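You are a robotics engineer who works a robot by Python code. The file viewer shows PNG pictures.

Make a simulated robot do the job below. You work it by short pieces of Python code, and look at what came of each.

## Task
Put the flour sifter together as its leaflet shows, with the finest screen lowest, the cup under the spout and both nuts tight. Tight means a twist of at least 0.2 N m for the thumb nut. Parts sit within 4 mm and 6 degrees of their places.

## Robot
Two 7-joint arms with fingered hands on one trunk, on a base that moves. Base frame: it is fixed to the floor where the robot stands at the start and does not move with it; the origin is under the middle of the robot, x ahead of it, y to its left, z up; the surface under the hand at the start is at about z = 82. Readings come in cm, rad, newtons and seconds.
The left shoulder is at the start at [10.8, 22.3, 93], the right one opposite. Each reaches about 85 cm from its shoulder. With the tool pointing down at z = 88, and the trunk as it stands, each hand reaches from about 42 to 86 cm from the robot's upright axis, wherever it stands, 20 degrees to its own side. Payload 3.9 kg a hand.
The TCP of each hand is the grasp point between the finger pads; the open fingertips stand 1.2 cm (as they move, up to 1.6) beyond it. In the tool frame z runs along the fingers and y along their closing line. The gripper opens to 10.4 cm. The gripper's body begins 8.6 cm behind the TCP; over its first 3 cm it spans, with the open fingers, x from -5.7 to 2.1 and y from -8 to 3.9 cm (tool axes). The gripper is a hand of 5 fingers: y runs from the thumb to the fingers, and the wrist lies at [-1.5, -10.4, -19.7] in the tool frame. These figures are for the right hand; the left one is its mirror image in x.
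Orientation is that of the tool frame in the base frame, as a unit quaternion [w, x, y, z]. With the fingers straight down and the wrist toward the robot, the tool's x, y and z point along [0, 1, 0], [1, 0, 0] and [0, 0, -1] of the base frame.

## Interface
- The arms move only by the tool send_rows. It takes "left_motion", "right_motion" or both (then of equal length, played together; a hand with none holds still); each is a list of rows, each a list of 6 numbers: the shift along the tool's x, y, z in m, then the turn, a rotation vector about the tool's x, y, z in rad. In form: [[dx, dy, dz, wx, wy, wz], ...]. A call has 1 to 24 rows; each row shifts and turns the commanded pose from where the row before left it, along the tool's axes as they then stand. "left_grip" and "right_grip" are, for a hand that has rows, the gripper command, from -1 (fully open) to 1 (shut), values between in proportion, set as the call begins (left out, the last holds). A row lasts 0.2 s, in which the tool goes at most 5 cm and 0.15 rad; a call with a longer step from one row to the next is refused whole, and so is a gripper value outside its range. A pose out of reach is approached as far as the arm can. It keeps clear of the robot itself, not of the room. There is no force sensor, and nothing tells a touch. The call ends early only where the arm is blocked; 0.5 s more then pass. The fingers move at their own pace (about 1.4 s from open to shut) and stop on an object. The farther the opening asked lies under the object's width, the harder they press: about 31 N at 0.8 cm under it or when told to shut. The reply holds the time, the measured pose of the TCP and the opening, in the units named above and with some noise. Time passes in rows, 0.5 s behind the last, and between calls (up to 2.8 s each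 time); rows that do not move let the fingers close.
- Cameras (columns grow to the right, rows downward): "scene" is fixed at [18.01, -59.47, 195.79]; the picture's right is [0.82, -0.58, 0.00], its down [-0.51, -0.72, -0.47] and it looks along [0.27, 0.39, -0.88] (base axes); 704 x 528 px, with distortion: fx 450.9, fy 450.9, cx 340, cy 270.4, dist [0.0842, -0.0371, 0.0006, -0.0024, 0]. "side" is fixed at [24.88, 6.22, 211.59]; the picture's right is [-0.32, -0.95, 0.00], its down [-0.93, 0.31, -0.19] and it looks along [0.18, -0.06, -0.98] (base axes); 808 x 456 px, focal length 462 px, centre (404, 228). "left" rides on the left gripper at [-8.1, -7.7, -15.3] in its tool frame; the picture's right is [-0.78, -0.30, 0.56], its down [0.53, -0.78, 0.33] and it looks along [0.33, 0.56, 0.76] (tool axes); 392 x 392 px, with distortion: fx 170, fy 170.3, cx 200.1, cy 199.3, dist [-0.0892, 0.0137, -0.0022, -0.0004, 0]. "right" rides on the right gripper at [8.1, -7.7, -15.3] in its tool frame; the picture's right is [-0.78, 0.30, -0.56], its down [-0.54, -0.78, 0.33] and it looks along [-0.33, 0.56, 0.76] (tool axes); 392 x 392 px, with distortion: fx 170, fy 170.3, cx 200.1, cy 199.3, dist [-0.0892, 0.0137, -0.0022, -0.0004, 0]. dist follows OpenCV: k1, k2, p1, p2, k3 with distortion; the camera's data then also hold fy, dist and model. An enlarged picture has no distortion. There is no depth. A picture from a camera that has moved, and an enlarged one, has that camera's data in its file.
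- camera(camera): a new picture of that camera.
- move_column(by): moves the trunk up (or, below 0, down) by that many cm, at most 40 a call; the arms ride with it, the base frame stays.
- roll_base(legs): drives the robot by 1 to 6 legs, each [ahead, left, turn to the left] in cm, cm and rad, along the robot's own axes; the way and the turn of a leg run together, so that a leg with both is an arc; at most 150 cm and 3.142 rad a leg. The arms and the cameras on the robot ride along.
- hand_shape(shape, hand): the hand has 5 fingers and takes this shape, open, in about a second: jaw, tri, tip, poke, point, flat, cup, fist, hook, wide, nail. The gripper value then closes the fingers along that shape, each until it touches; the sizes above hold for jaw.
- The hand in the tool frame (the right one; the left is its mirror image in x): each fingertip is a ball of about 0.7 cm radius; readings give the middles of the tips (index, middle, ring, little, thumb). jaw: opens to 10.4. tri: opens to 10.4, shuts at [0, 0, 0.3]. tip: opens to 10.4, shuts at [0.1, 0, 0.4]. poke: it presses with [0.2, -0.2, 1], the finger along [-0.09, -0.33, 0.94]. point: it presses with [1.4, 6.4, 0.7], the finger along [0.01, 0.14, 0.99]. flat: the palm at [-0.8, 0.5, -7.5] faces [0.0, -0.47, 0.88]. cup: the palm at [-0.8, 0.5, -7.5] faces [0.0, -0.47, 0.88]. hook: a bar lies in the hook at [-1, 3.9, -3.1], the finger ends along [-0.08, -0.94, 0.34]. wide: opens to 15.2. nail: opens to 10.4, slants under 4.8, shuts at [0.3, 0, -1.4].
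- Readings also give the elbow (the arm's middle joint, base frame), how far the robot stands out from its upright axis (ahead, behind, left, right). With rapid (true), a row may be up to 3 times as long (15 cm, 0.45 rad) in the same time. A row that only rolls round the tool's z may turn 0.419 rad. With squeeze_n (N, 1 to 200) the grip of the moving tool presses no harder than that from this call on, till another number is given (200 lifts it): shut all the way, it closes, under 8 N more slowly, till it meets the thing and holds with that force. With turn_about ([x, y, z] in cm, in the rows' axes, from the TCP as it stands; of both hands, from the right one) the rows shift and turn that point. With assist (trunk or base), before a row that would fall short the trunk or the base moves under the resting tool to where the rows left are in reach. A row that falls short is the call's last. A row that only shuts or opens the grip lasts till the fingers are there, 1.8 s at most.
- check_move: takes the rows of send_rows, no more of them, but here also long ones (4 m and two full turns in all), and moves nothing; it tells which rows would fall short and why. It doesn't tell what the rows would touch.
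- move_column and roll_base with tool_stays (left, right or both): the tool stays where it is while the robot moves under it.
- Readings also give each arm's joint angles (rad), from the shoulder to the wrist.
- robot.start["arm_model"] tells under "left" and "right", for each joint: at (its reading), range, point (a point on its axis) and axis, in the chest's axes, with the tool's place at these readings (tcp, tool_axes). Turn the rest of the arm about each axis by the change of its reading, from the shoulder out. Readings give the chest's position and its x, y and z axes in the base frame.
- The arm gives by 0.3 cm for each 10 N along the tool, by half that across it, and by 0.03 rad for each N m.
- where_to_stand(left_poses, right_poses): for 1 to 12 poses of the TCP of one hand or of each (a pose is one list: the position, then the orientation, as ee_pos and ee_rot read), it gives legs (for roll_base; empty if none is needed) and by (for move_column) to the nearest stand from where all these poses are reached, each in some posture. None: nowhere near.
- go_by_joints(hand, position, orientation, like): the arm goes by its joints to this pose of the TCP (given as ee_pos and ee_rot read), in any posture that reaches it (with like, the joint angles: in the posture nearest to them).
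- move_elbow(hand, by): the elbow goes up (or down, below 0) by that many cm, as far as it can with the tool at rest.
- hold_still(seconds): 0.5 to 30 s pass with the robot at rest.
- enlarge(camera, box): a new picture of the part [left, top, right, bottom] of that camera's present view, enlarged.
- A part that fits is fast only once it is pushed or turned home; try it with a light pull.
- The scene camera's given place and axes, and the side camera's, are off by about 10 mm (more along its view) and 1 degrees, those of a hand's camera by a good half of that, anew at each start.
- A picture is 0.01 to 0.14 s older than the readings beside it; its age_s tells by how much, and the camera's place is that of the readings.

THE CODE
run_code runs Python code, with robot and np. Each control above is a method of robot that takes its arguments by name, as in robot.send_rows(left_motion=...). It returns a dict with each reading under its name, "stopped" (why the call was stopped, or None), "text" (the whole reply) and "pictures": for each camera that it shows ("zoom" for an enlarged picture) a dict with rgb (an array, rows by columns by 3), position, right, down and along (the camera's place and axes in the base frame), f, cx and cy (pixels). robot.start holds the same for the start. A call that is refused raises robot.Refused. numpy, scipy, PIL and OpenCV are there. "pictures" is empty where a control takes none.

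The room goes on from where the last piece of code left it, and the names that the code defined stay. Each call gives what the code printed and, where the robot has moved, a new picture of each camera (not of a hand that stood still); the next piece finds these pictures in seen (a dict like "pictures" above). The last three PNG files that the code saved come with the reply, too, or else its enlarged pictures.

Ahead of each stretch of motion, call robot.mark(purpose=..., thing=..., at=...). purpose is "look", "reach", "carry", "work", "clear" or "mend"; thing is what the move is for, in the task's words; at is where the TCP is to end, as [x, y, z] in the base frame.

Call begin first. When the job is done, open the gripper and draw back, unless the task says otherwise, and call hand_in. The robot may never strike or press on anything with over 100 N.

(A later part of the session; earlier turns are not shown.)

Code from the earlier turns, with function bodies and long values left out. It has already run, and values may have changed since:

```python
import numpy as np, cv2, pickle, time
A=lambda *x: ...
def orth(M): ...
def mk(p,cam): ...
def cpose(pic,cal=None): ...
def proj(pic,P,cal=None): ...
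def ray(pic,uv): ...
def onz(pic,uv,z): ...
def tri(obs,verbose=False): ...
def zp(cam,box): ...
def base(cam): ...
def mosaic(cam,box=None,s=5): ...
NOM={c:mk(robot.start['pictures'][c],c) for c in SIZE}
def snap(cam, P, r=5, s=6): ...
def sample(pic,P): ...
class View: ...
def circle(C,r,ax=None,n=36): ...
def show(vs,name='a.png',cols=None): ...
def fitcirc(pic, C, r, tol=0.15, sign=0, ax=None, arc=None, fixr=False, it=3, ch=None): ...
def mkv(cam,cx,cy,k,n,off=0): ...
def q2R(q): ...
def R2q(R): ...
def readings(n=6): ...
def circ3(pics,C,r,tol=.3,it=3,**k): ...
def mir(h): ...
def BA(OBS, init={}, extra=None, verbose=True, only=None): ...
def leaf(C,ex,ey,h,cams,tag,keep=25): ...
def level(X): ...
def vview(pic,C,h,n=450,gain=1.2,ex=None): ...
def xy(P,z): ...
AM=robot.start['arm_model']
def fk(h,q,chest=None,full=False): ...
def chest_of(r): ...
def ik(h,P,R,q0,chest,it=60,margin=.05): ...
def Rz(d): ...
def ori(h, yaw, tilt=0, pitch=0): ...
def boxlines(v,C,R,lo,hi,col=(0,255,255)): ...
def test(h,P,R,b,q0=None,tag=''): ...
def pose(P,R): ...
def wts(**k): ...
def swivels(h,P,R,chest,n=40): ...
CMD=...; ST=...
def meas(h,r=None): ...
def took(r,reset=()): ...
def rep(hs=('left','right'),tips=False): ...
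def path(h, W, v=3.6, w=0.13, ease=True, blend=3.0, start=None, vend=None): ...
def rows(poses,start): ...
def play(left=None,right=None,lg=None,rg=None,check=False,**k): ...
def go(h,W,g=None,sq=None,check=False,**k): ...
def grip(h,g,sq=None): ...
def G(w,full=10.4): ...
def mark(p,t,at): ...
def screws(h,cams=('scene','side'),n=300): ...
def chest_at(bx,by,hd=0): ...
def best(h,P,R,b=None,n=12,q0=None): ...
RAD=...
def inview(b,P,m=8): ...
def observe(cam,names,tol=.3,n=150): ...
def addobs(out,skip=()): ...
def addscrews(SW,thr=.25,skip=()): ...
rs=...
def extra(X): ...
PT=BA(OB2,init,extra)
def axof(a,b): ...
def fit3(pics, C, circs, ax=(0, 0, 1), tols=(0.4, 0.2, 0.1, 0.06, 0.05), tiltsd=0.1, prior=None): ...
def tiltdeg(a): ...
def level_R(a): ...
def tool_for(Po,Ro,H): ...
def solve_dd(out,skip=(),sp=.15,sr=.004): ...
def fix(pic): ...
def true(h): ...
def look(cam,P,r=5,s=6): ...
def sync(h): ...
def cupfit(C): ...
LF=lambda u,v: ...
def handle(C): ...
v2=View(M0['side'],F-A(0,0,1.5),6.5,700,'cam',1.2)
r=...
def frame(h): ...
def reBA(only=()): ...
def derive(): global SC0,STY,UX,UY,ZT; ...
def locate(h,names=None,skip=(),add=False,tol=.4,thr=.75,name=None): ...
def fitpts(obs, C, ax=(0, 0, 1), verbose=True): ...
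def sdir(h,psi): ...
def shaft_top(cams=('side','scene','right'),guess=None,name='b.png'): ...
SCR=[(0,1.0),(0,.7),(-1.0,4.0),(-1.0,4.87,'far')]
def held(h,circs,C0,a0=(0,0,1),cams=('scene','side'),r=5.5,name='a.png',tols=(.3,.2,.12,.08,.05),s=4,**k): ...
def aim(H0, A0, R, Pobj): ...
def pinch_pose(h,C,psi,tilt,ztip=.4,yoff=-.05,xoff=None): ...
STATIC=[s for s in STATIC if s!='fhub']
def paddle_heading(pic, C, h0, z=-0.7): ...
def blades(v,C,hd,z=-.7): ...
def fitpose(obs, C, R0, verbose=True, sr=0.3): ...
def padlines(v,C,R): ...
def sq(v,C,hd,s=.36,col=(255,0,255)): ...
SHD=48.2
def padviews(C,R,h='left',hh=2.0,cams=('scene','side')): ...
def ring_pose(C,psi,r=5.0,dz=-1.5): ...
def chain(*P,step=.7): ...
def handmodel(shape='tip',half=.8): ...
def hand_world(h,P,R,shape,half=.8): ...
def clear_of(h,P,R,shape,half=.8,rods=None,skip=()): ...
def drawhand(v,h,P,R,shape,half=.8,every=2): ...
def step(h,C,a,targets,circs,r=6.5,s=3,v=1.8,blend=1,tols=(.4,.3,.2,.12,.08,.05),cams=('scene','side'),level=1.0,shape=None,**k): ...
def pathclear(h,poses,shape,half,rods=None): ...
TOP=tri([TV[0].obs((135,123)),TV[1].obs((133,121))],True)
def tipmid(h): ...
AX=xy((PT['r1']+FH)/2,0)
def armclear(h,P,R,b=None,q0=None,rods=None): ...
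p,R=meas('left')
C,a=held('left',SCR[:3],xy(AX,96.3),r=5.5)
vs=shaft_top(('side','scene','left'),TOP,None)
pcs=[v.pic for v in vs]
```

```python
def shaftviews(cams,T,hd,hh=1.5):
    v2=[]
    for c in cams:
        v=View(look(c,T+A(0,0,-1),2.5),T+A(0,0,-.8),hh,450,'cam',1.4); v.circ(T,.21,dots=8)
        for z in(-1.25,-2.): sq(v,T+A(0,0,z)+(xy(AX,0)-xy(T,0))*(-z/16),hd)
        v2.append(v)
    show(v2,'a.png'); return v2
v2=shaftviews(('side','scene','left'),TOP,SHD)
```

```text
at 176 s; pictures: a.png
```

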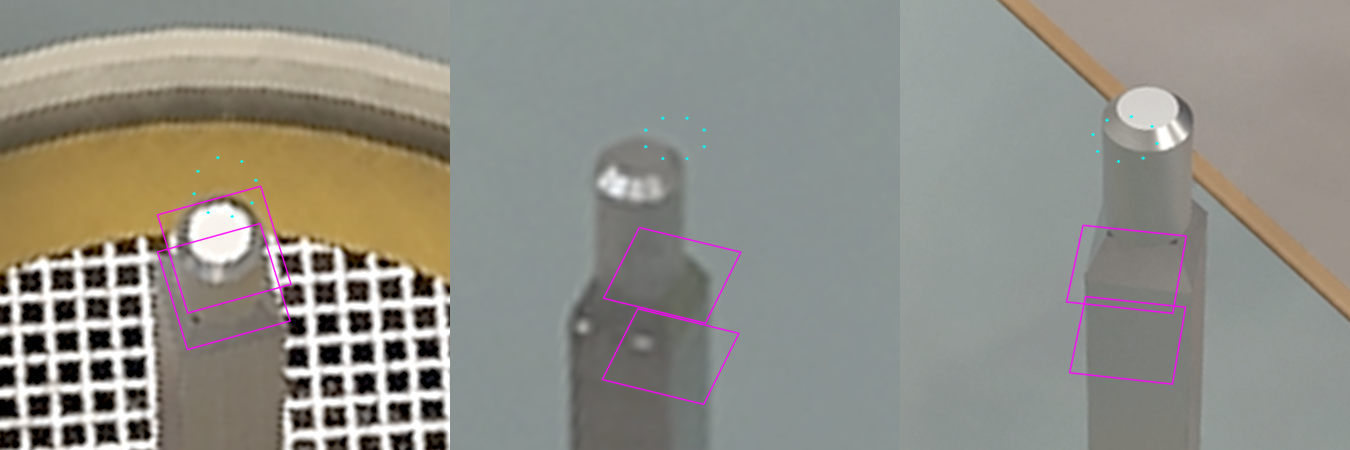

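```python
o=[v2[0].obs((219,232)),v2[1].obs((189,160)),v2[2].obs((247.5,107.5))]
TOP=tri(o); print(TOP,[round(float(np.linalg.norm(np.cross(TOP-ray(*x)[0],ray(*x)[1]))),3) for x in o])
v2=shaftviews(('side','scene','left'),TOP,SHD)
```

```text
[ 53.595  24.367 107.156] [0.001, 0.021, 0.022]
at 176 s; pictures: a.png
```

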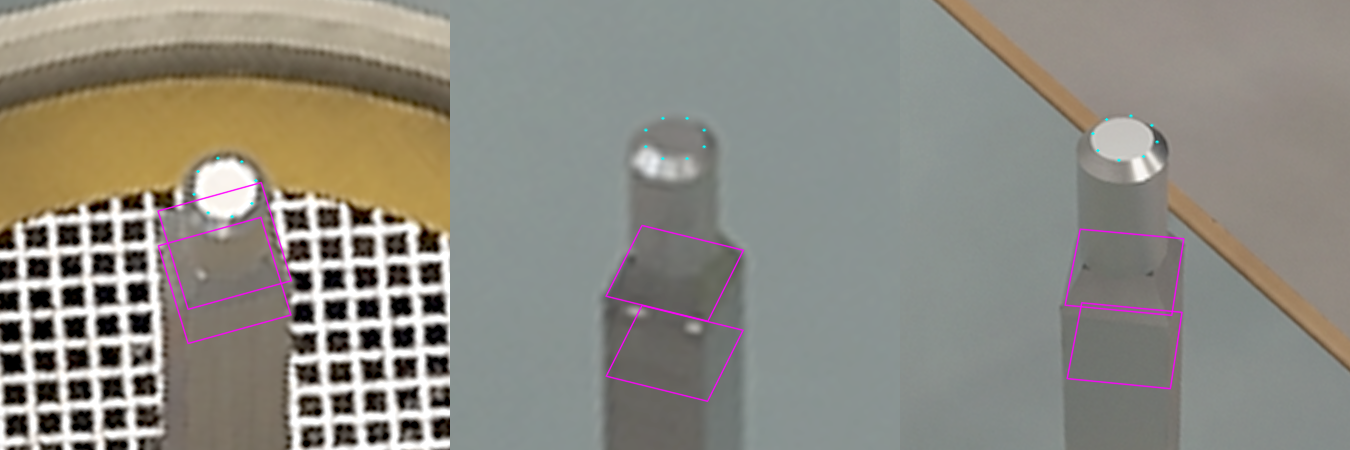

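```python
P,R=pinch_pose('left',PT['padB']+A(0,0,-.55),-86,28)
mark('reach','second paddle',P)
took(robot.roll_base(legs=[[9.5,1.4,0]]),('left','right')); rep()
W=[(P+A(2,3,12),R),(P+A(0,0,6),R),(P+A(0,0,3),R)]
print(go('left',W,check=True))
for w in W: print(armclear('left',*w),clear_of('left',*w,'tip',2.6))
```

```text
left [ 69.68  26.8  100.48] err [0. 0. 0.] [0. 0. 0.] w 3.72 q [ 1.72  0.74 -1.62  1.38  2.42 -1.49 -0.75] elbow [ 54.  54. 116.]
right [ 67.47  -4.88 107.89] err [0. 0. 0.] [0. 0. 0.] w 3.01 q [ 2.02  1.05 -1.53  2.32 -1.83  1.4  -1.45] elbow [ 45. -38. 121.]
t 178.0 base [25.99, 11.51, -0.002] chest [24.69, 11.33, 114.48]
every row is in reach
left fingertips at the last pose, as now bent (base frame): [[65.0, 5.3, 86.2], [67.9, 8.5, 90.3], [69.7, 8.9, 90.3], [71.0, 9.1, 90.4], [64.6, 10.5, 86.3]]
(array([ 1.66,  0.46, -1.67,  1.46,  2.35, -1.16, -0.53]), np.float64(0.0), array([ 59.,  46., 115.]), array([ 77.,  22., 112.]), {'shaft': 18.3, 'postL': 15.2, 'postR': 22.0}) {'shaft': (12.9, 'camera'), 'postL': (16.8, 'camera'), 'postR': (11.6, 'thumb')}
(array([ 1.57,  0.4 , -1.72,  1.48,  2.28, -1.02, -0.53]), np.float64(0.0), array([ 59.,  44., 112.]), array([ 75.,  19., 106.]), {'shaft': 15.4, 'postL': 12.5, 'postR': 18.6}) {'shaft': (11.0, 'camera'), 'postL': (16.2, 'camera'), 'postR': (7.9, 'camera')}
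(array([ 1.51,  0.39, -1.74,  1.45,  2.26, -0.99, -0.57]), np.float64(0.0), array([ 59.,  44., 110.]), array([ 75.,  19., 103.]), {'shaft': 15.1, 'postL': 11.8, 'postR': 18.4}) {'shaft': (11.0, 'camera'), 'postL': (16.1, 'camera'), 'postR': (7.7, 'camera')}
at 178 s; pictures: scene, right, left, side
```

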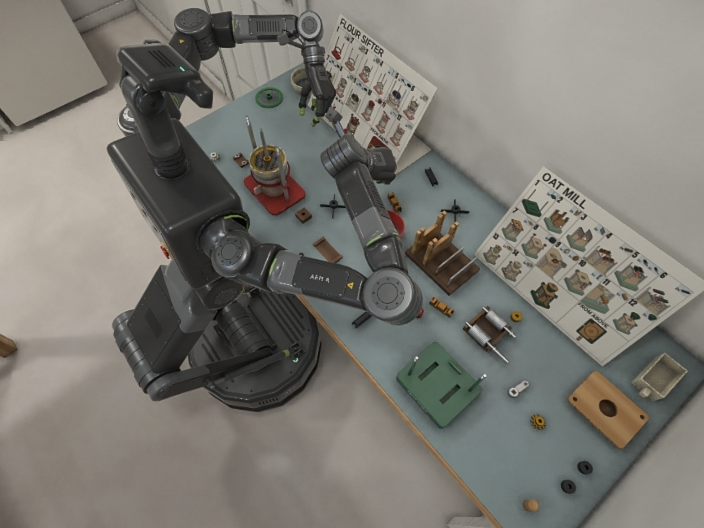

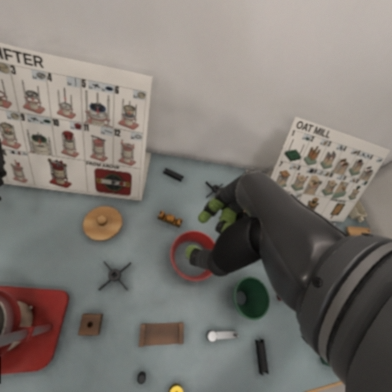

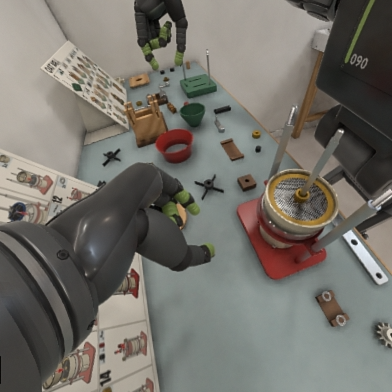

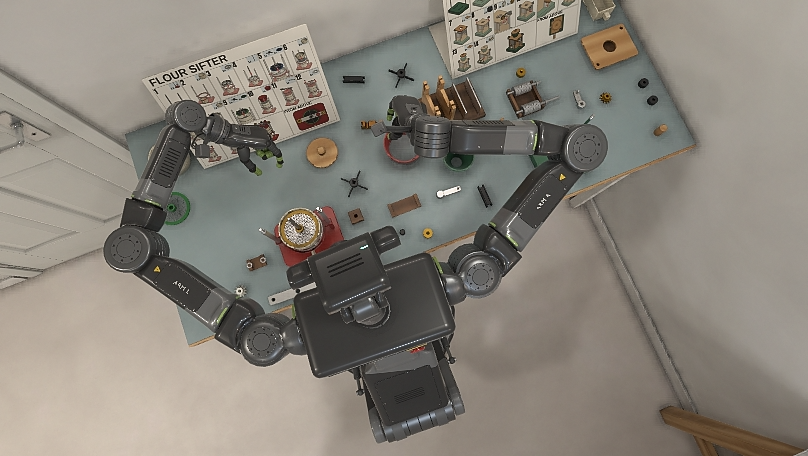

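```python
go('left',W); rep(['left'],True)
locate('left',[s for s in STATIC])
pt,Rt=true('left')
vs=[View(look(c,PT['padB'],4,4),PT['padB'],4,450,'top',1.5).circ(PT['padB'],1.22,dots=16) for c in('left','scene','side')]
show(vs,'a.png'); print(pt-(P+A(0,0,3)))
```

```text
left [64.92  7.81 86.62] err [ 0.05 -0.05 -0.08] [ 2.4 -1.6 -2.4] w 3.72 q [ 1.51  0.39 -1.74  1.46  2.25 -0.99 -0.56] elbow [ 59.  44. 110.]
  tips [[-0.04, 2.62, 0.4], [0.87, -0.37, -4.7], [2.53, -0.74, -5.47], [3.61, -0.82, -6.27], [0.02, -2.66, 0.28]]
t 180.8 base [25.97, 11.51, -0.002] chest [24.61, 11.4, 114.59]
left dd [-0.01 -0.02 -0.  ] [-1.4  1.  -1. ] tcp off [-0.04 -0.05  0.01] {'padB': 0.03, 'hopper': 0.01, 'nut1': 0.02}
[ 0.013 -0.098 -0.072]
at 181 s; pictures: scene, left, side, a.png
```

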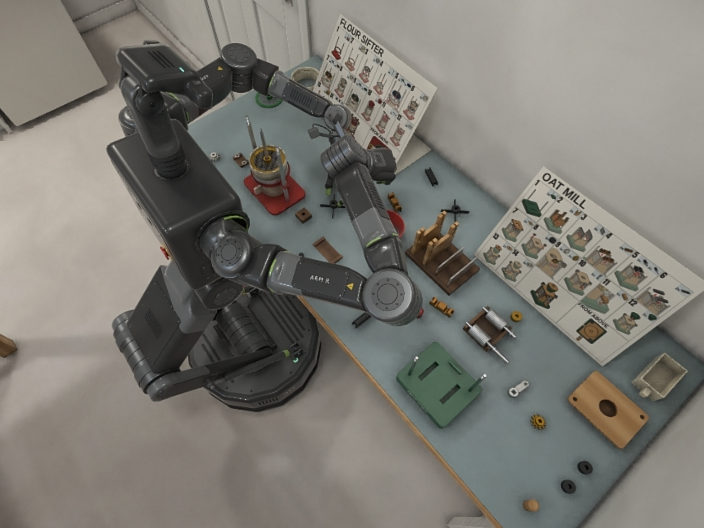

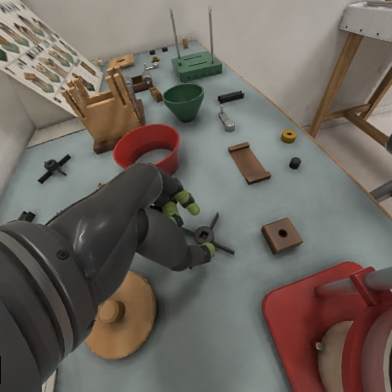

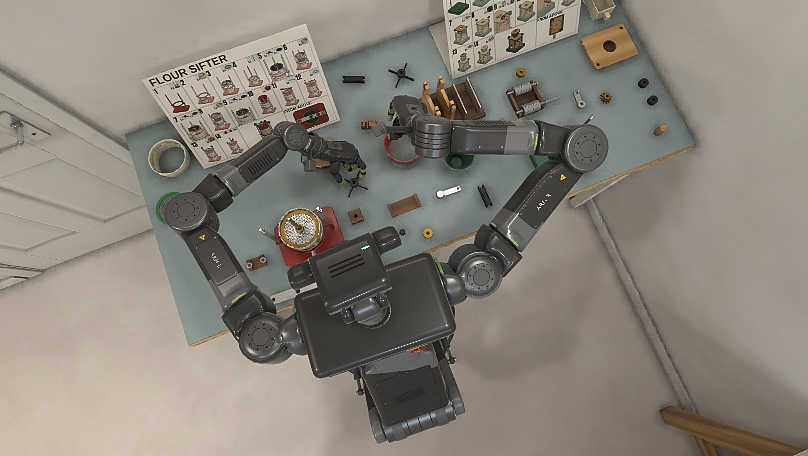

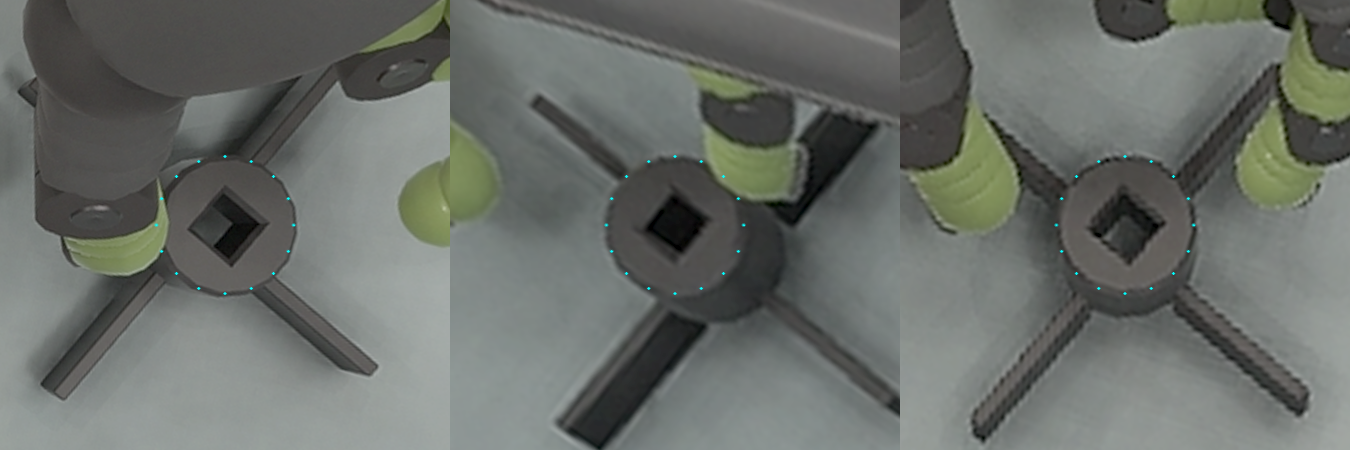

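```python
T=sync('left')
go('left',[T(P+A(0,0,.03),R)],v=1.2)
grip('left',1,8); rep(['left'],True)
STATIC.remove('padB')
pm,Rm=meas('left'); print(pm+Rm@tipmid('left'),PT['padB'])
vs=[View(look(c,PT['padB'],4,4),PT['padB'],4,450,'top',1.5).circ(PT['padB'],1.22,dots=16) for c in('left','scene','side')]
show(vs,'a.png')
```

```text
left [64.93  7.95 83.67] err [ 0.02  0.04 -0.05] [ 1.1 -0.6 -3.3] w 2.39 q [ 1.45  0.38 -1.74  1.43  2.22 -0.98 -0.6 ] elbow [ 59.  44. 108.]
  tips [[-0.09, 1.82, 0.31], [0.79, -0.35, -5.29], [2.39, -0.74, -6.01], [3.56, -0.64, -6.63], [0.04, -1.73, 0.3]]
t 183.7 base [25.97, 11.51, -0.002] chest [24.61, 11.4, 114.59]
[64.769  7.895 83.412] [64.573  7.888 83.95 ]
at 184 s; pictures: scene, left, side, a.png
```

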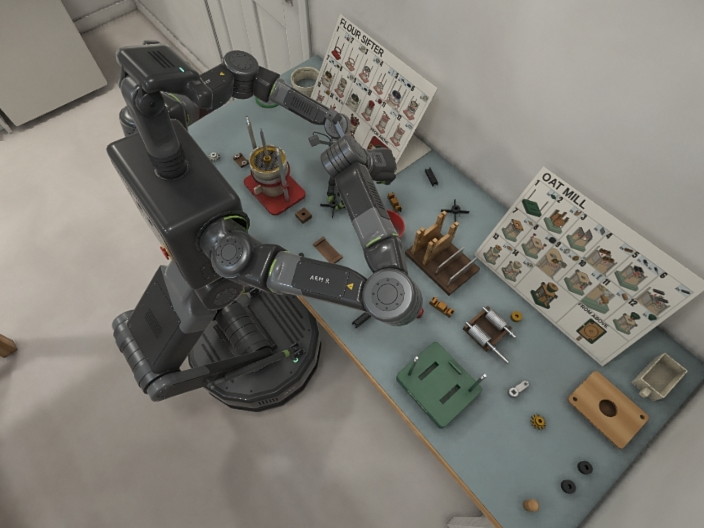

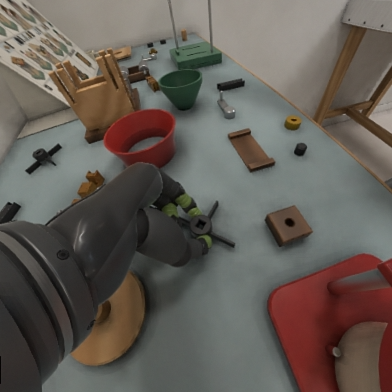

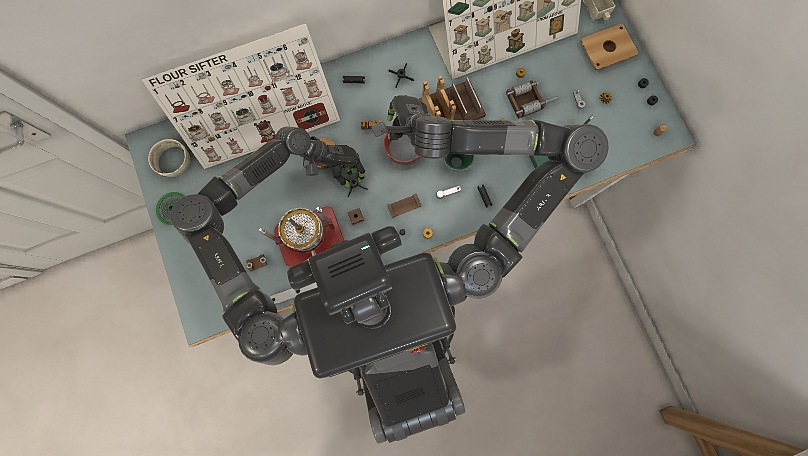

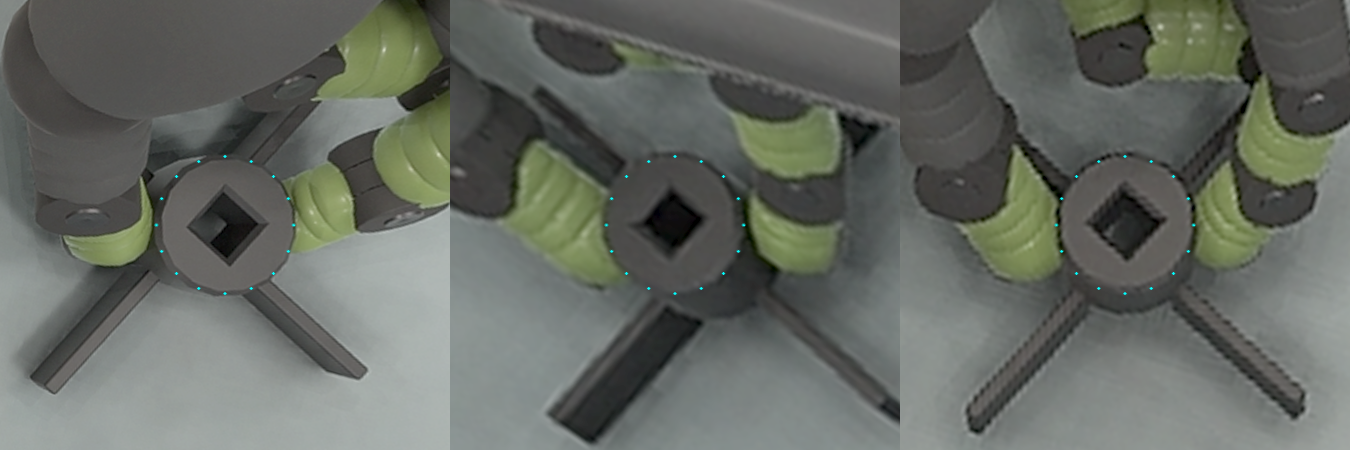

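```python
p,R=meas('left'); CMD['left']=(p,R)
Cp=PT['padB']+A(.05,0,0); HOLD=(R.T@(Cp-p),R.T@Rz(48.7))
Ph,Rh=tool_for(TOP+A(0,0,1.8),Rz(48),HOLD)
mark('carry','second paddle',Ph+A(0,0,-11.3))
W=[(p+A(0,0,5),R),(A(64,16,Ph[2]-3),Rh),(Ph+A(6,-1,2.8),Rh),(Ph+A(0,0,2.6),Rh),(Ph,Rh)]
print(go('left',W,check=True))
go('left',W,blend=2.5); rep(['left'],True)
STATIC.append('yhub'); RAD['yhub']=1.0
locate('left'); p,R=true('left')
C=p+R@HOLD[0]; Rp=R@HOLD[1]; print(C,C-TOP)
vs,vs2=padviews(C,Rp)
```

```text
every row is in reach
left fingertips at the last pose, as now bent (base frame): [[53.7, 22.6, 108.4], [56.9, 25.1, 112.9], [58.7, 25.5, 112.8], [60.0, 25.5, 112.7], [53.5, 26.1, 108.3]]
left [ 53.85  24.52 108.53] err [-0.05  0.1  -0.15] [-1.9 -0.   4.5] w 2.42 q [ 1.94  1.   -1.55  2.02  2.51 -1.32 -0.32] elbow [ 47.  60. 120.]
  tips [[-0.09, 1.82, 0.31], [0.77, -0.34, -5.79], [2.48, -0.41, -6.51], [3.71, -0.59, -7.1], [-0.1, -1.64, 0.12]]
t 187.8 base [25.97, 11.51, -0.002] chest [24.86, 11.48, 114.04]
left dd [-0.03 -0.01  0.01] [-2.2  2.5  0.6] tcp off [-0.06 -0.05  0.02] {'postR': 0.0, 'washL': 0.0, 'washR': 0.0, 'nut1': 0.02, 'padC': 0.01}
[ 53.478  24.415 108.834] [-0.116  0.048  1.678]
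at 188 s; pictures: scene, left, side, a.png
```

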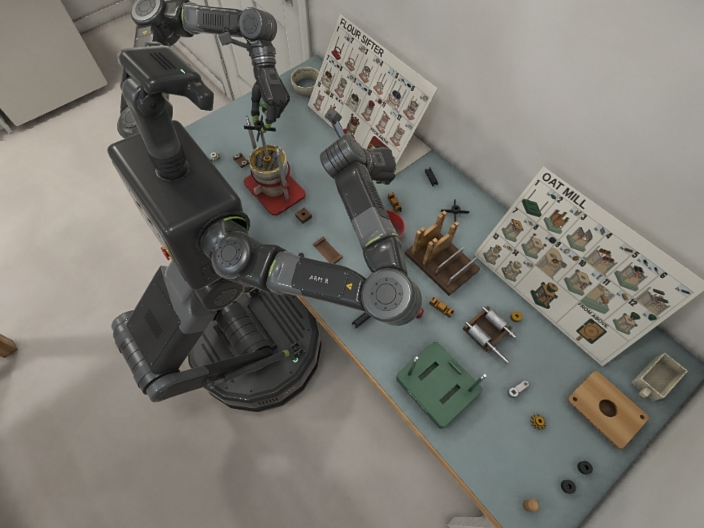

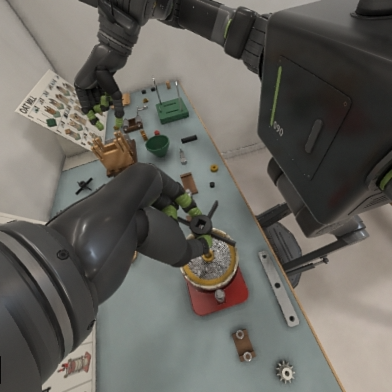

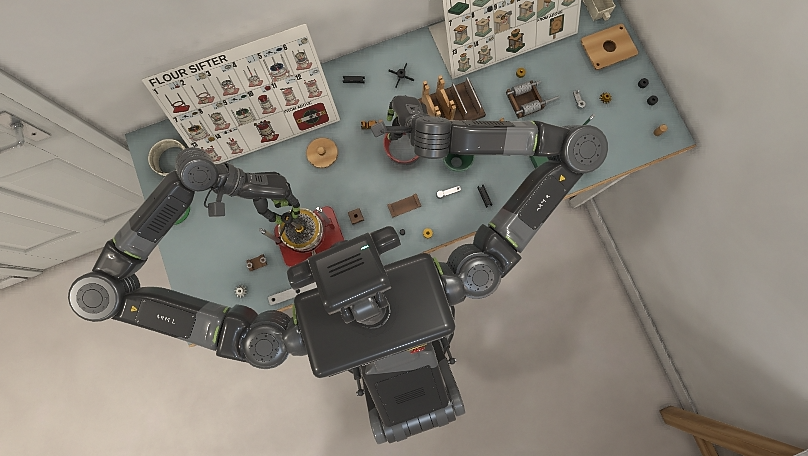

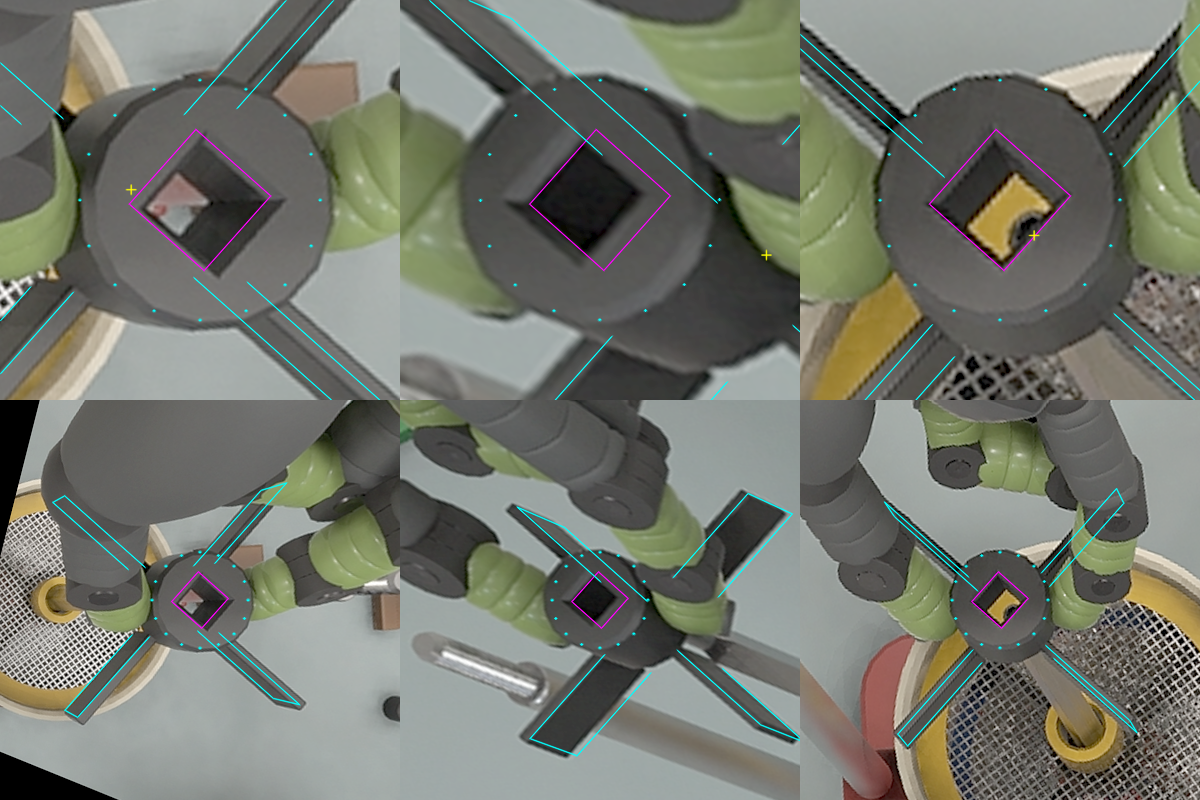

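```python
U_,R_,D_,L_=(.5,-.5,0),(-.5,-.5,0),(-.5,.5,0),(.5,.5,0)
ob=[(vs[0],(202,134),U_),(vs[0],(285,199),R_),(vs[0],(219,277),D_),(vs[0],(140,211),L_),
(vs[1],(177,130),U_),(vs[1],(251,196),R_),(vs[1],(181,270),D_),(vs[1],(106,201),L_),
(vs[2],(194,128),U_),(vs[2],(271,196),R_),(vs[2],(205,269),D_),(vs[2],(129,202),L_),
(vs2[1],(125,342),(0,4.15,-1)),(vs2[1],(170,356),(0,4.15,-2.2)),(vs2[1],(343,91),(0,-4.15,-1)),(vs2[1],(393,114),(0,-4.15,-2.2)),(vs2[1],(110,107),(4.15,0,-1)),(vs2[1],(398,341),(-4.15,0,-2.2)),
(vs2[0],(82,322),(0,4.15,-1)),(vs2[0],(302,306),(-4.15,0,-1)),(vs2[2],(99,337),(0,4.15,-1))]
C,Rp=fitpose(ob,C,Rp)
vs,vs2=padviews(C,Rp); print(C-1.3*Rp[:,2]-TOP)
```

```text
pose [ 53.424  24.394 109.025] tilt [0.64 0.09] heading 48.8 res [0.04 0.03 0.03 0.01 0.04 0.04 0.07 0.07 0.02 0.02 0.02 0.03 0.09 0.01 0.04 0.18 0.02 0.02 0.   0.11 0.05]
[-0.185  0.025  0.569]
at 188 s; pictures: a.png
```

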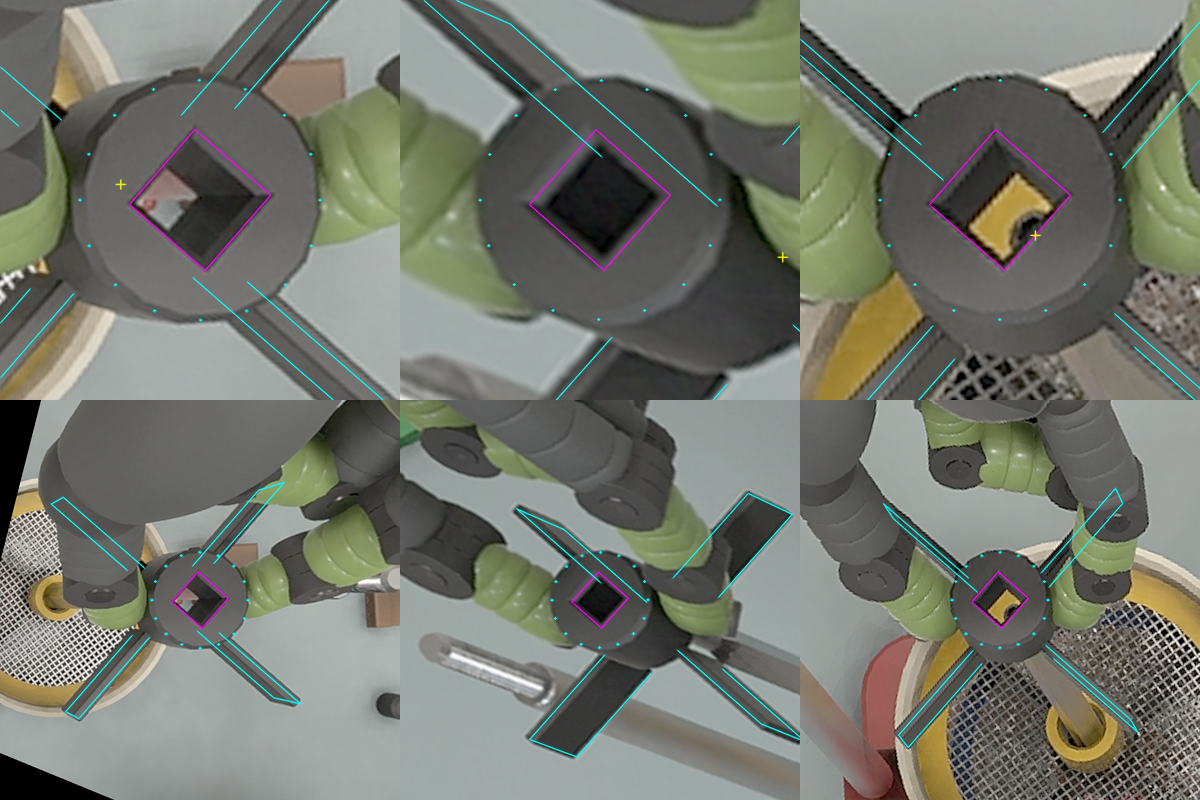

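```python
p,R=true('left'); HOLD=(R.T@(C-p),R.T@Rp); T=sync('left')
Ro=Rz(48.0)
W=[T(*tool_for(TOP+A(0,0,z),Ro,HOLD)) for z in(1.5,-2.0)]
go('left',W,v=.55,blend=.2); rep(['left'],True)
locate('left'); p,R=true('left'); C=p+R@HOLD[0]; Rp=R@HOLD[1]; print(C,C-TOP)
vs,vs2=padviews(C,Rp)
```

```text
left [ 53.91  24.42 104.72] err [-0.12 -0.07  0.05] [-2.1 -3.4  2.2] w 2.42 q [ 1.86  1.01 -1.57  2.06  2.44 -1.27 -0.38] elbow [ 47.  61. 118.]
  tips [[-0.09, 1.82, 0.31], [0.77, -0.34, -5.79], [2.48, -0.41, -6.51], [3.71, -0.59, -7.1], [-0.1, -1.64, 0.12]]
t 190.3 base [25.97, 11.51, -0.002] chest [24.86, 11.48, 114.04]
left dd [ 0.06  0.02 -0.03] [-2.6  3.9  0.8] tcp off [-0.   -0.03 -0.01] {'postL': 0.02, 'postR': 0.01, 'washL': 0.01, 'washR': 0.0, 'nut1': 0.01, 'padC': 0.02}
[ 53.54   24.318 105.173] [-0.055 -0.049 -1.983]
at 190 s; pictures: scene, left, side, a.png
```

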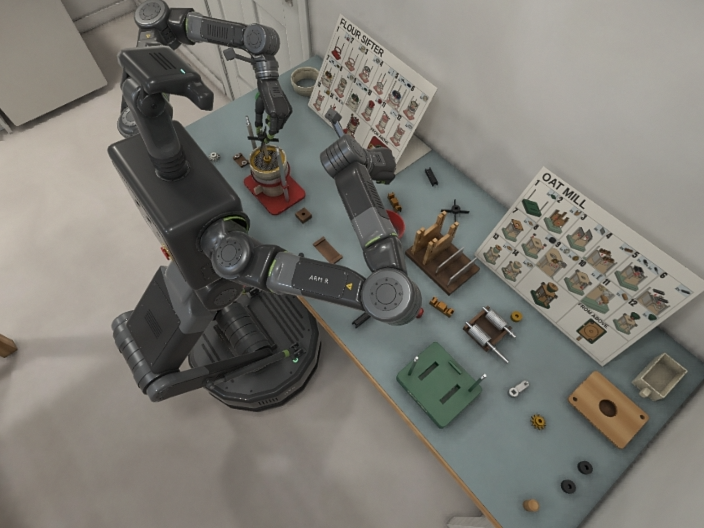

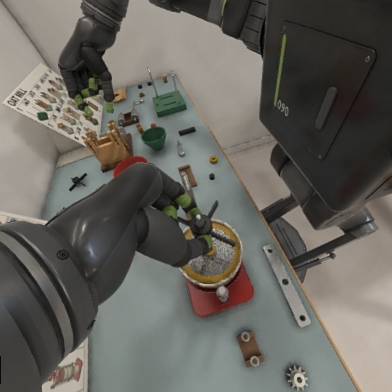

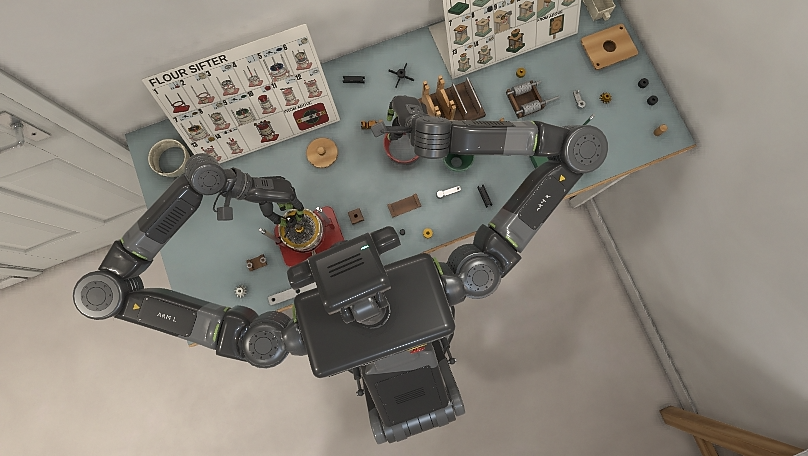

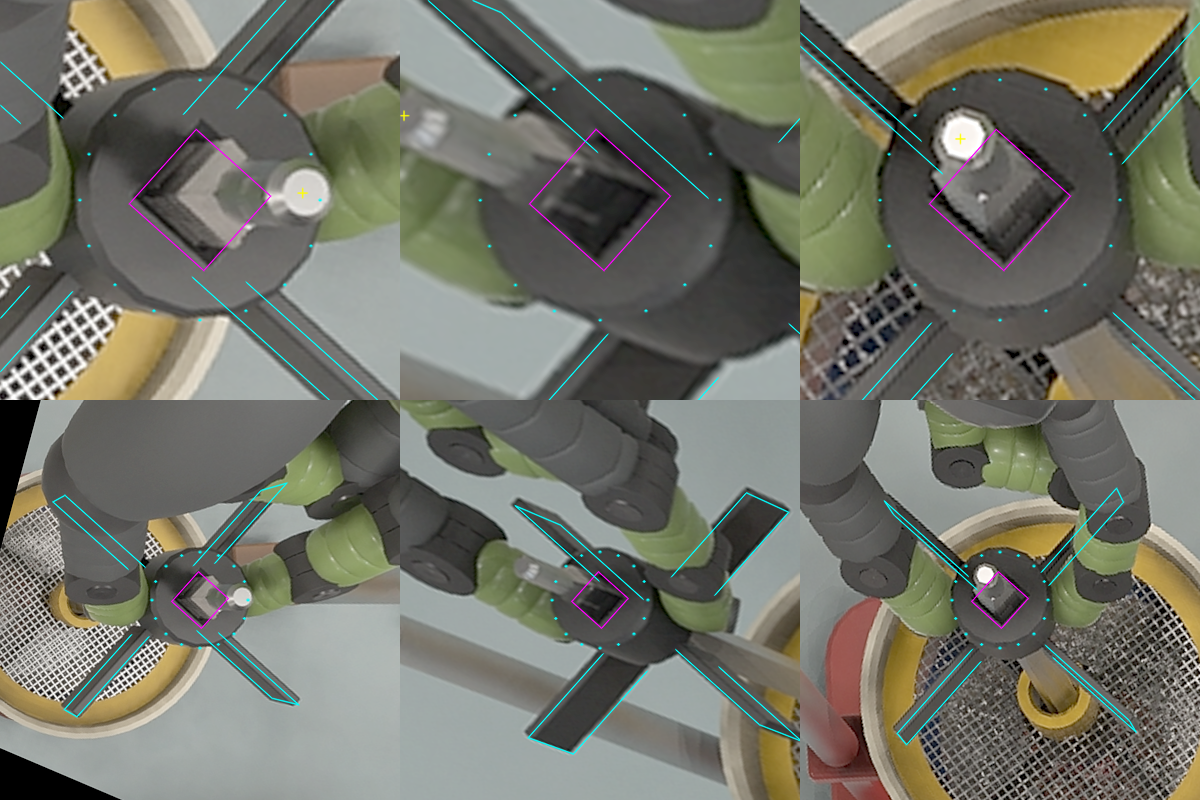

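```python
T=sync('left')
Pe,Re=tool_for(A(53.55,24.38,97.58),Ro,HOLD); print(clear_of('left',Pe,Re,'tip',1.8))
go('left',[T(Pe,Re)],v=1.3); rep(['left'],True)
locate('left'); p,R=true('left'); C=p+R@HOLD[0]; Rp=R@HOLD[1]; print(C)
vs,vs2=padviews(C,Rp)
```

```text
{'shaft': (0.5, 'index'), 'postL': (2.3, 'thumb'), 'postR': (2.1, 'index')}
left [54.02 24.55 97.09] err [ 0.1   0.07 -0.04] [-2.6 -0.1  2.3] w 2.43 q [ 1.75  1.03 -1.68  2.09  2.32 -1.15 -0.48] elbow [ 47.  61. 115.]
  tips [[-0.09, 1.82, 0.31], [0.77, -0.34, -5.79], [2.48, -0.41, -6.51], [3.71, -0.59, -7.1], [-0.1, -1.64, 0.12]]
t 192.1 base [25.97, 11.51, -0.002] chest [24.82, 11.44, 113.69]
left dd [ 0.02 -0.07  0.03] [-2.5  3.3 -0.8] tcp off [-0.04 -0.12  0.04] {'postL': 0.02, 'postR': 0.01, 'washL': 0.01, 'washR': 0.01, 'hopper': 0.01}
[53.611 24.36  97.602]
at 192 s; pictures: scene, left, side, a.png
```

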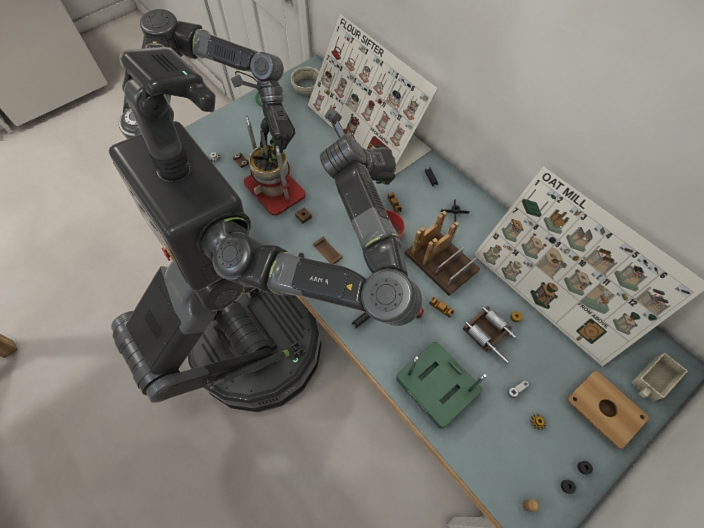

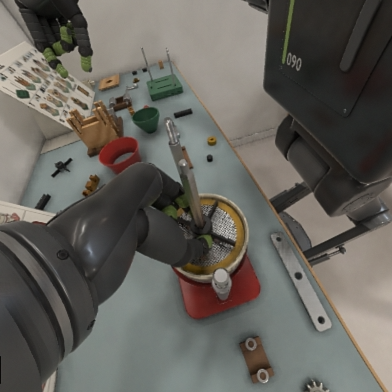

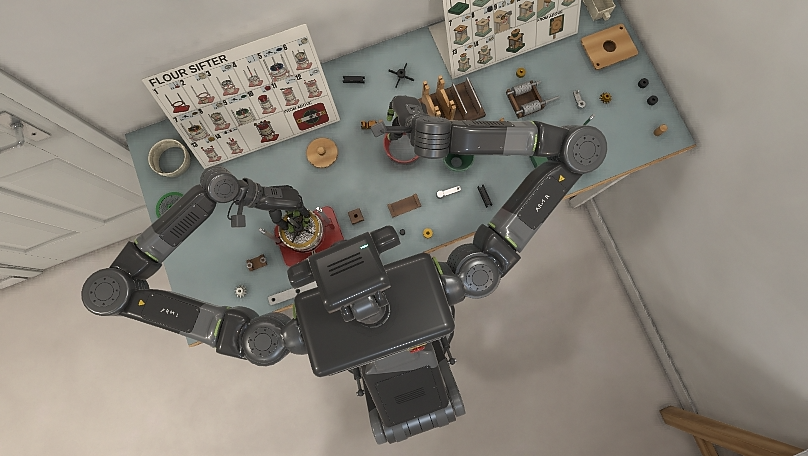

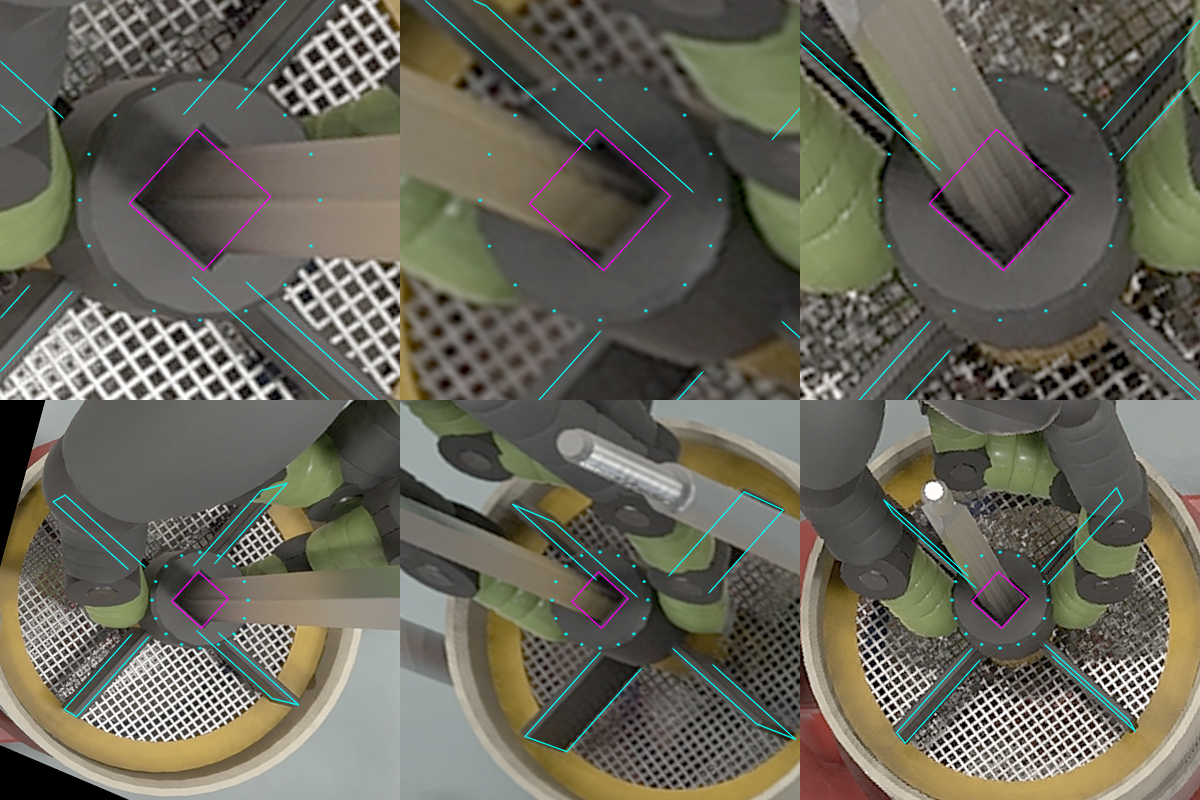

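```python
Cr=PT['ring2']
vs=[View(look(c,Cr,14,3),Cr,14,600,'top',1.2).grid(4).circ(Cr,5.28) for c in('side','scene')]
show(vs,'a.png')
p,R=meas('left'); CMD['left']=(p,R)
Pg,Rg=ring_pose(Cr,25)
W=[(p+A(.8,0,2.5),R),(p+A(8.5,.5,3.5),R),(A(73,40,103),ori('left',-40,28)),(Pg+A(-2,0,12),Rg),(Pg+A(0,0,9),Rg)]
print(go('left',W,check=True))
for w in path('left',W,blend=2)[::2]: print(np.round(w[0],1),clear_of('left',*w,'tip',2.6),armclear('left',*w)[-1])
```

```text
every row is in reach
left fingertips at the last pose, as now bent (base frame): [[93.9, 58.8, 93.5], [90.5, 61.2, 98.5], [89.6, 62.8, 98.3], [89.0, 64.0, 98.3], [90.7, 57.3, 93.6]]
[54.4 24.6 98.2] {'shaft': (1.3, 'index'), 'postL': (2.0, 'thumb'), 'postR': (2.1, 'index')} {'shaft': 17.3, 'postL': 14.3, 'postR': 22.5}
[ 59.7  24.9 100.2] {'shaft': (5.2, 'index'), 'postL': (5.7, 'thumb'), 'postR': (6.1, 'index')} {'shaft': 21.9, 'postL': 18.4, 'postR': 26.4}
[ 64.5  27.9 101.1] {'shaft': (10.1, 'index'), 'postL': (9.1, 'thumb'), 'postR': (12.2, 'index')} {'shaft': 26.5, 'postL': 22.0, 'postR': 31.7}
[ 67.9  32.7 101.8] {'shaft': (15.2, 'index'), 'postL': (12.2, 'thumb'), 'postR': (18.4, 'index')} {'shaft': 30.8, 'postL': 25.5, 'postR': 36.7}
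[ 71.2  37.5 102.6] {'shaft': (20.4, 'thumb'), 'postL': (16.4, 'thumb'), 'postR': (24.7, 'index')} {'shaft': 34.5, 'postL': 28.6, 'postR': 40.9}
[ 74.8  42.  102.3] {'shaft': (25.4, 'thumb'), 'postL': (21.1, 'thumb'), 'postR': (30.4, 'thumb')} {'shaft': 37.0, 'postL': 30.9, 'postR': 43.8}
[ 78.8  46.2 100.9] {'shaft': (29.8, 'camera'), 'postL': (25.3, 'camera'), 'postR': (35.3, 'camera')} {'shaft': 38.5, 'postL': 32.1, 'postR': 45.3}
[82.8 50.5 99.4] {'shaft': (32.9, 'camera'), 'postL': (28.3, 'camera'), 'postR': (38.3, 'camera')} {'shaft': 39.2, 'postL': 32.6, 'postR': 46.1}
[86.7 54.7 98. ] {'shaft': (36.5, 'camera'), 'postL': (32.1, 'camera'), 'postR': (41.8, 'camera')} {'shaft': 39.1, 'postL': 32.5, 'postR': 46.1}
[90.5 58.3 96.1] {'shaft': (39.6, 'wrist'), 'postL': (34.0, 'wrist'), 'postR': (45.4, 'camera')} {'shaft': 38.0, 'postL': 31.4, 'postR': 45.0}
[92.1 58.4 93.7] {'shaft': (40.2, 'wrist'), 'postL': (34.6, 'wrist'), 'postR': (46.0, 'wrist')} {'shaft': 36.5, 'postL': 29.9, 'postR': 43.5}
at 192 s; pictures: scene, side, a.png
```

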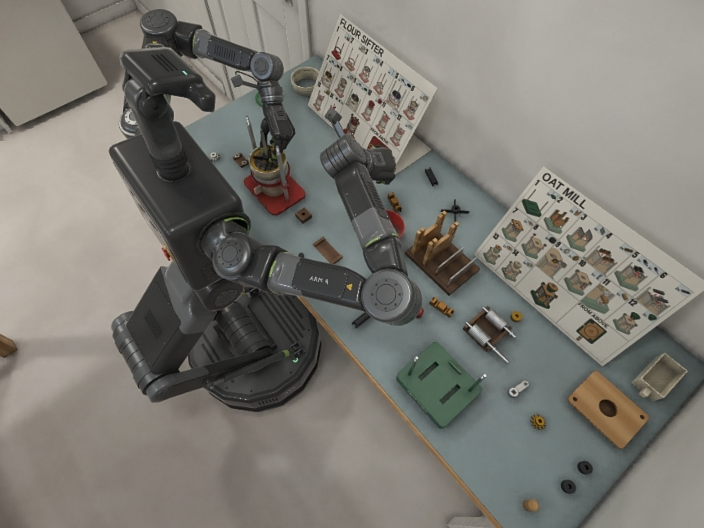

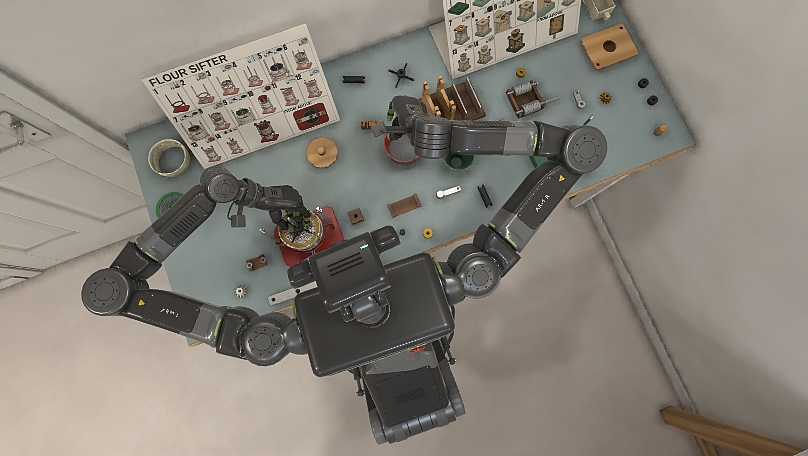

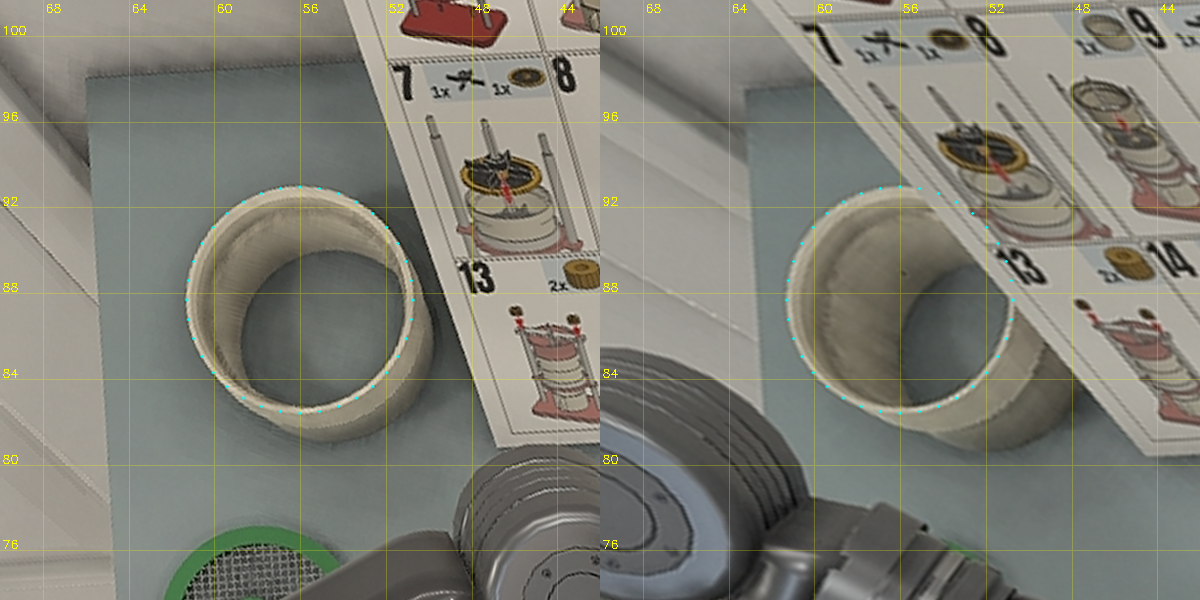

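```python
LF=[tri([(NOM['scene'],A(a)),(NOM['side'],A(b))]) for a,b in(((342,14),(142,79)),((308,106),(205,169)),((397,179),(340,121)),((438,87),(305,24)))]
print(np.round(LF,1))
gL=A([LF[1]+(LF[0]-LF[1])*u+(LF[2]-LF[1])*v for u in np.linspace(0,1,60) for v in np.linspace(0,1,80)])
from scipy.spatial import cKDTree
KL=cKDTree(gL)
def leafclear(h,P,R,shape,half):
    X,r,N=hand_world(h,P,R,shape,half); d=KL.query(X)[0]-r; j=d.argmin(); return round(float(d[j]),1),str(N[j])
for w in path('left',W,blend=2)[8:]: print(np.round(w[0],1),leafclear('left',*w,'tip',2.6))
print(leafclear('left',Pg,Rg,'tri',2.2),leafclear('left',Pg+A(0,0,9),Rg,'tri',5.9))
```

```text
[[ 98.1  48.7 107.9]
 [ 82.5  47.9  82.1]
 [ 87.    6.   79.6]
 [ 99.7   7.  108.4]]
[ 71.2  37.5 102.6] (16.2, 'palm')
[ 72.9  39.8 102.9] (14.9, 'palm')
[ 74.8  42.  102.3] (13.1, 'palm')
[ 76.8  44.1 101.6] (11.6, 'little')
[ 78.8  46.2 100.9] (9.8, 'index')
[ 80.8  48.3 100.1] (7.5, 'index')
[82.8 50.5 99.4] (5.9, 'index')
[84.7 52.6 98.7] (5.4, 'index')
[86.7 54.7 98. ] (6.4, 'index')
[88.7 56.8 97.2] (8.0, 'thumb')
[90.5 58.3 96.1] (8.2, 'thumb')
[91.7 58.4 94.4] (8.0, 'thumb')
[92.1 58.4 93.7] (8.0, 'thumb')
(9.1, 'camera') (7.0, 'thumb')
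at 192 s; pictures: none, as the robot has not moved
```

```python
mark('clear','second paddle',W[1][0])
grip('left',G(3.8))
mark('reach','second ring',Pg)
go('left',W,blend=2); 
took(robot.hand_shape(shape='tri',hand='left'),('left',))
go('left',[(Pg+A(0,0,4),Rg)],g=G(3.0),v=1.6); rep(['left'],True)
locate('left',['ring2','green'])
pt,Rt=true('left'); print(pt-Pg)
vs=[View(look(c,Cr,7,3),Cr,7,450,'top',1.2).circ(Cr,5.28) for c in('left','side')]
show(vs,'a.png')
```

```text
left [92.   58.41 88.87] err [-0.12  0.03  0.15] [4.2 0.7 4.5] w 2.89 q [ 1.61  0.97 -1.85  0.93  1.98 -0.55  0.4 ] elbow [ 49.  60. 113.]
  tips [[-0.78, 2.14, 0.45], [0.9, 2.07, 0.42], [2.49, -0.7, -5.49], [3.58, -0.73, -6.22], [-0.09, -2.33, 0.35]]
t 202.5 base [25.97, 11.51, -0.002] chest [24.86, 11.59, 114.17]
left dd [-0.11  0.19 -0.01] [1.9 1.4 0.3] tcp off [-0.13  0.22 -0.01] {'ring2': 0.0}
[-0.254  0.252  4.141]
at 202 s; pictures: scene, left, side, a.png
```

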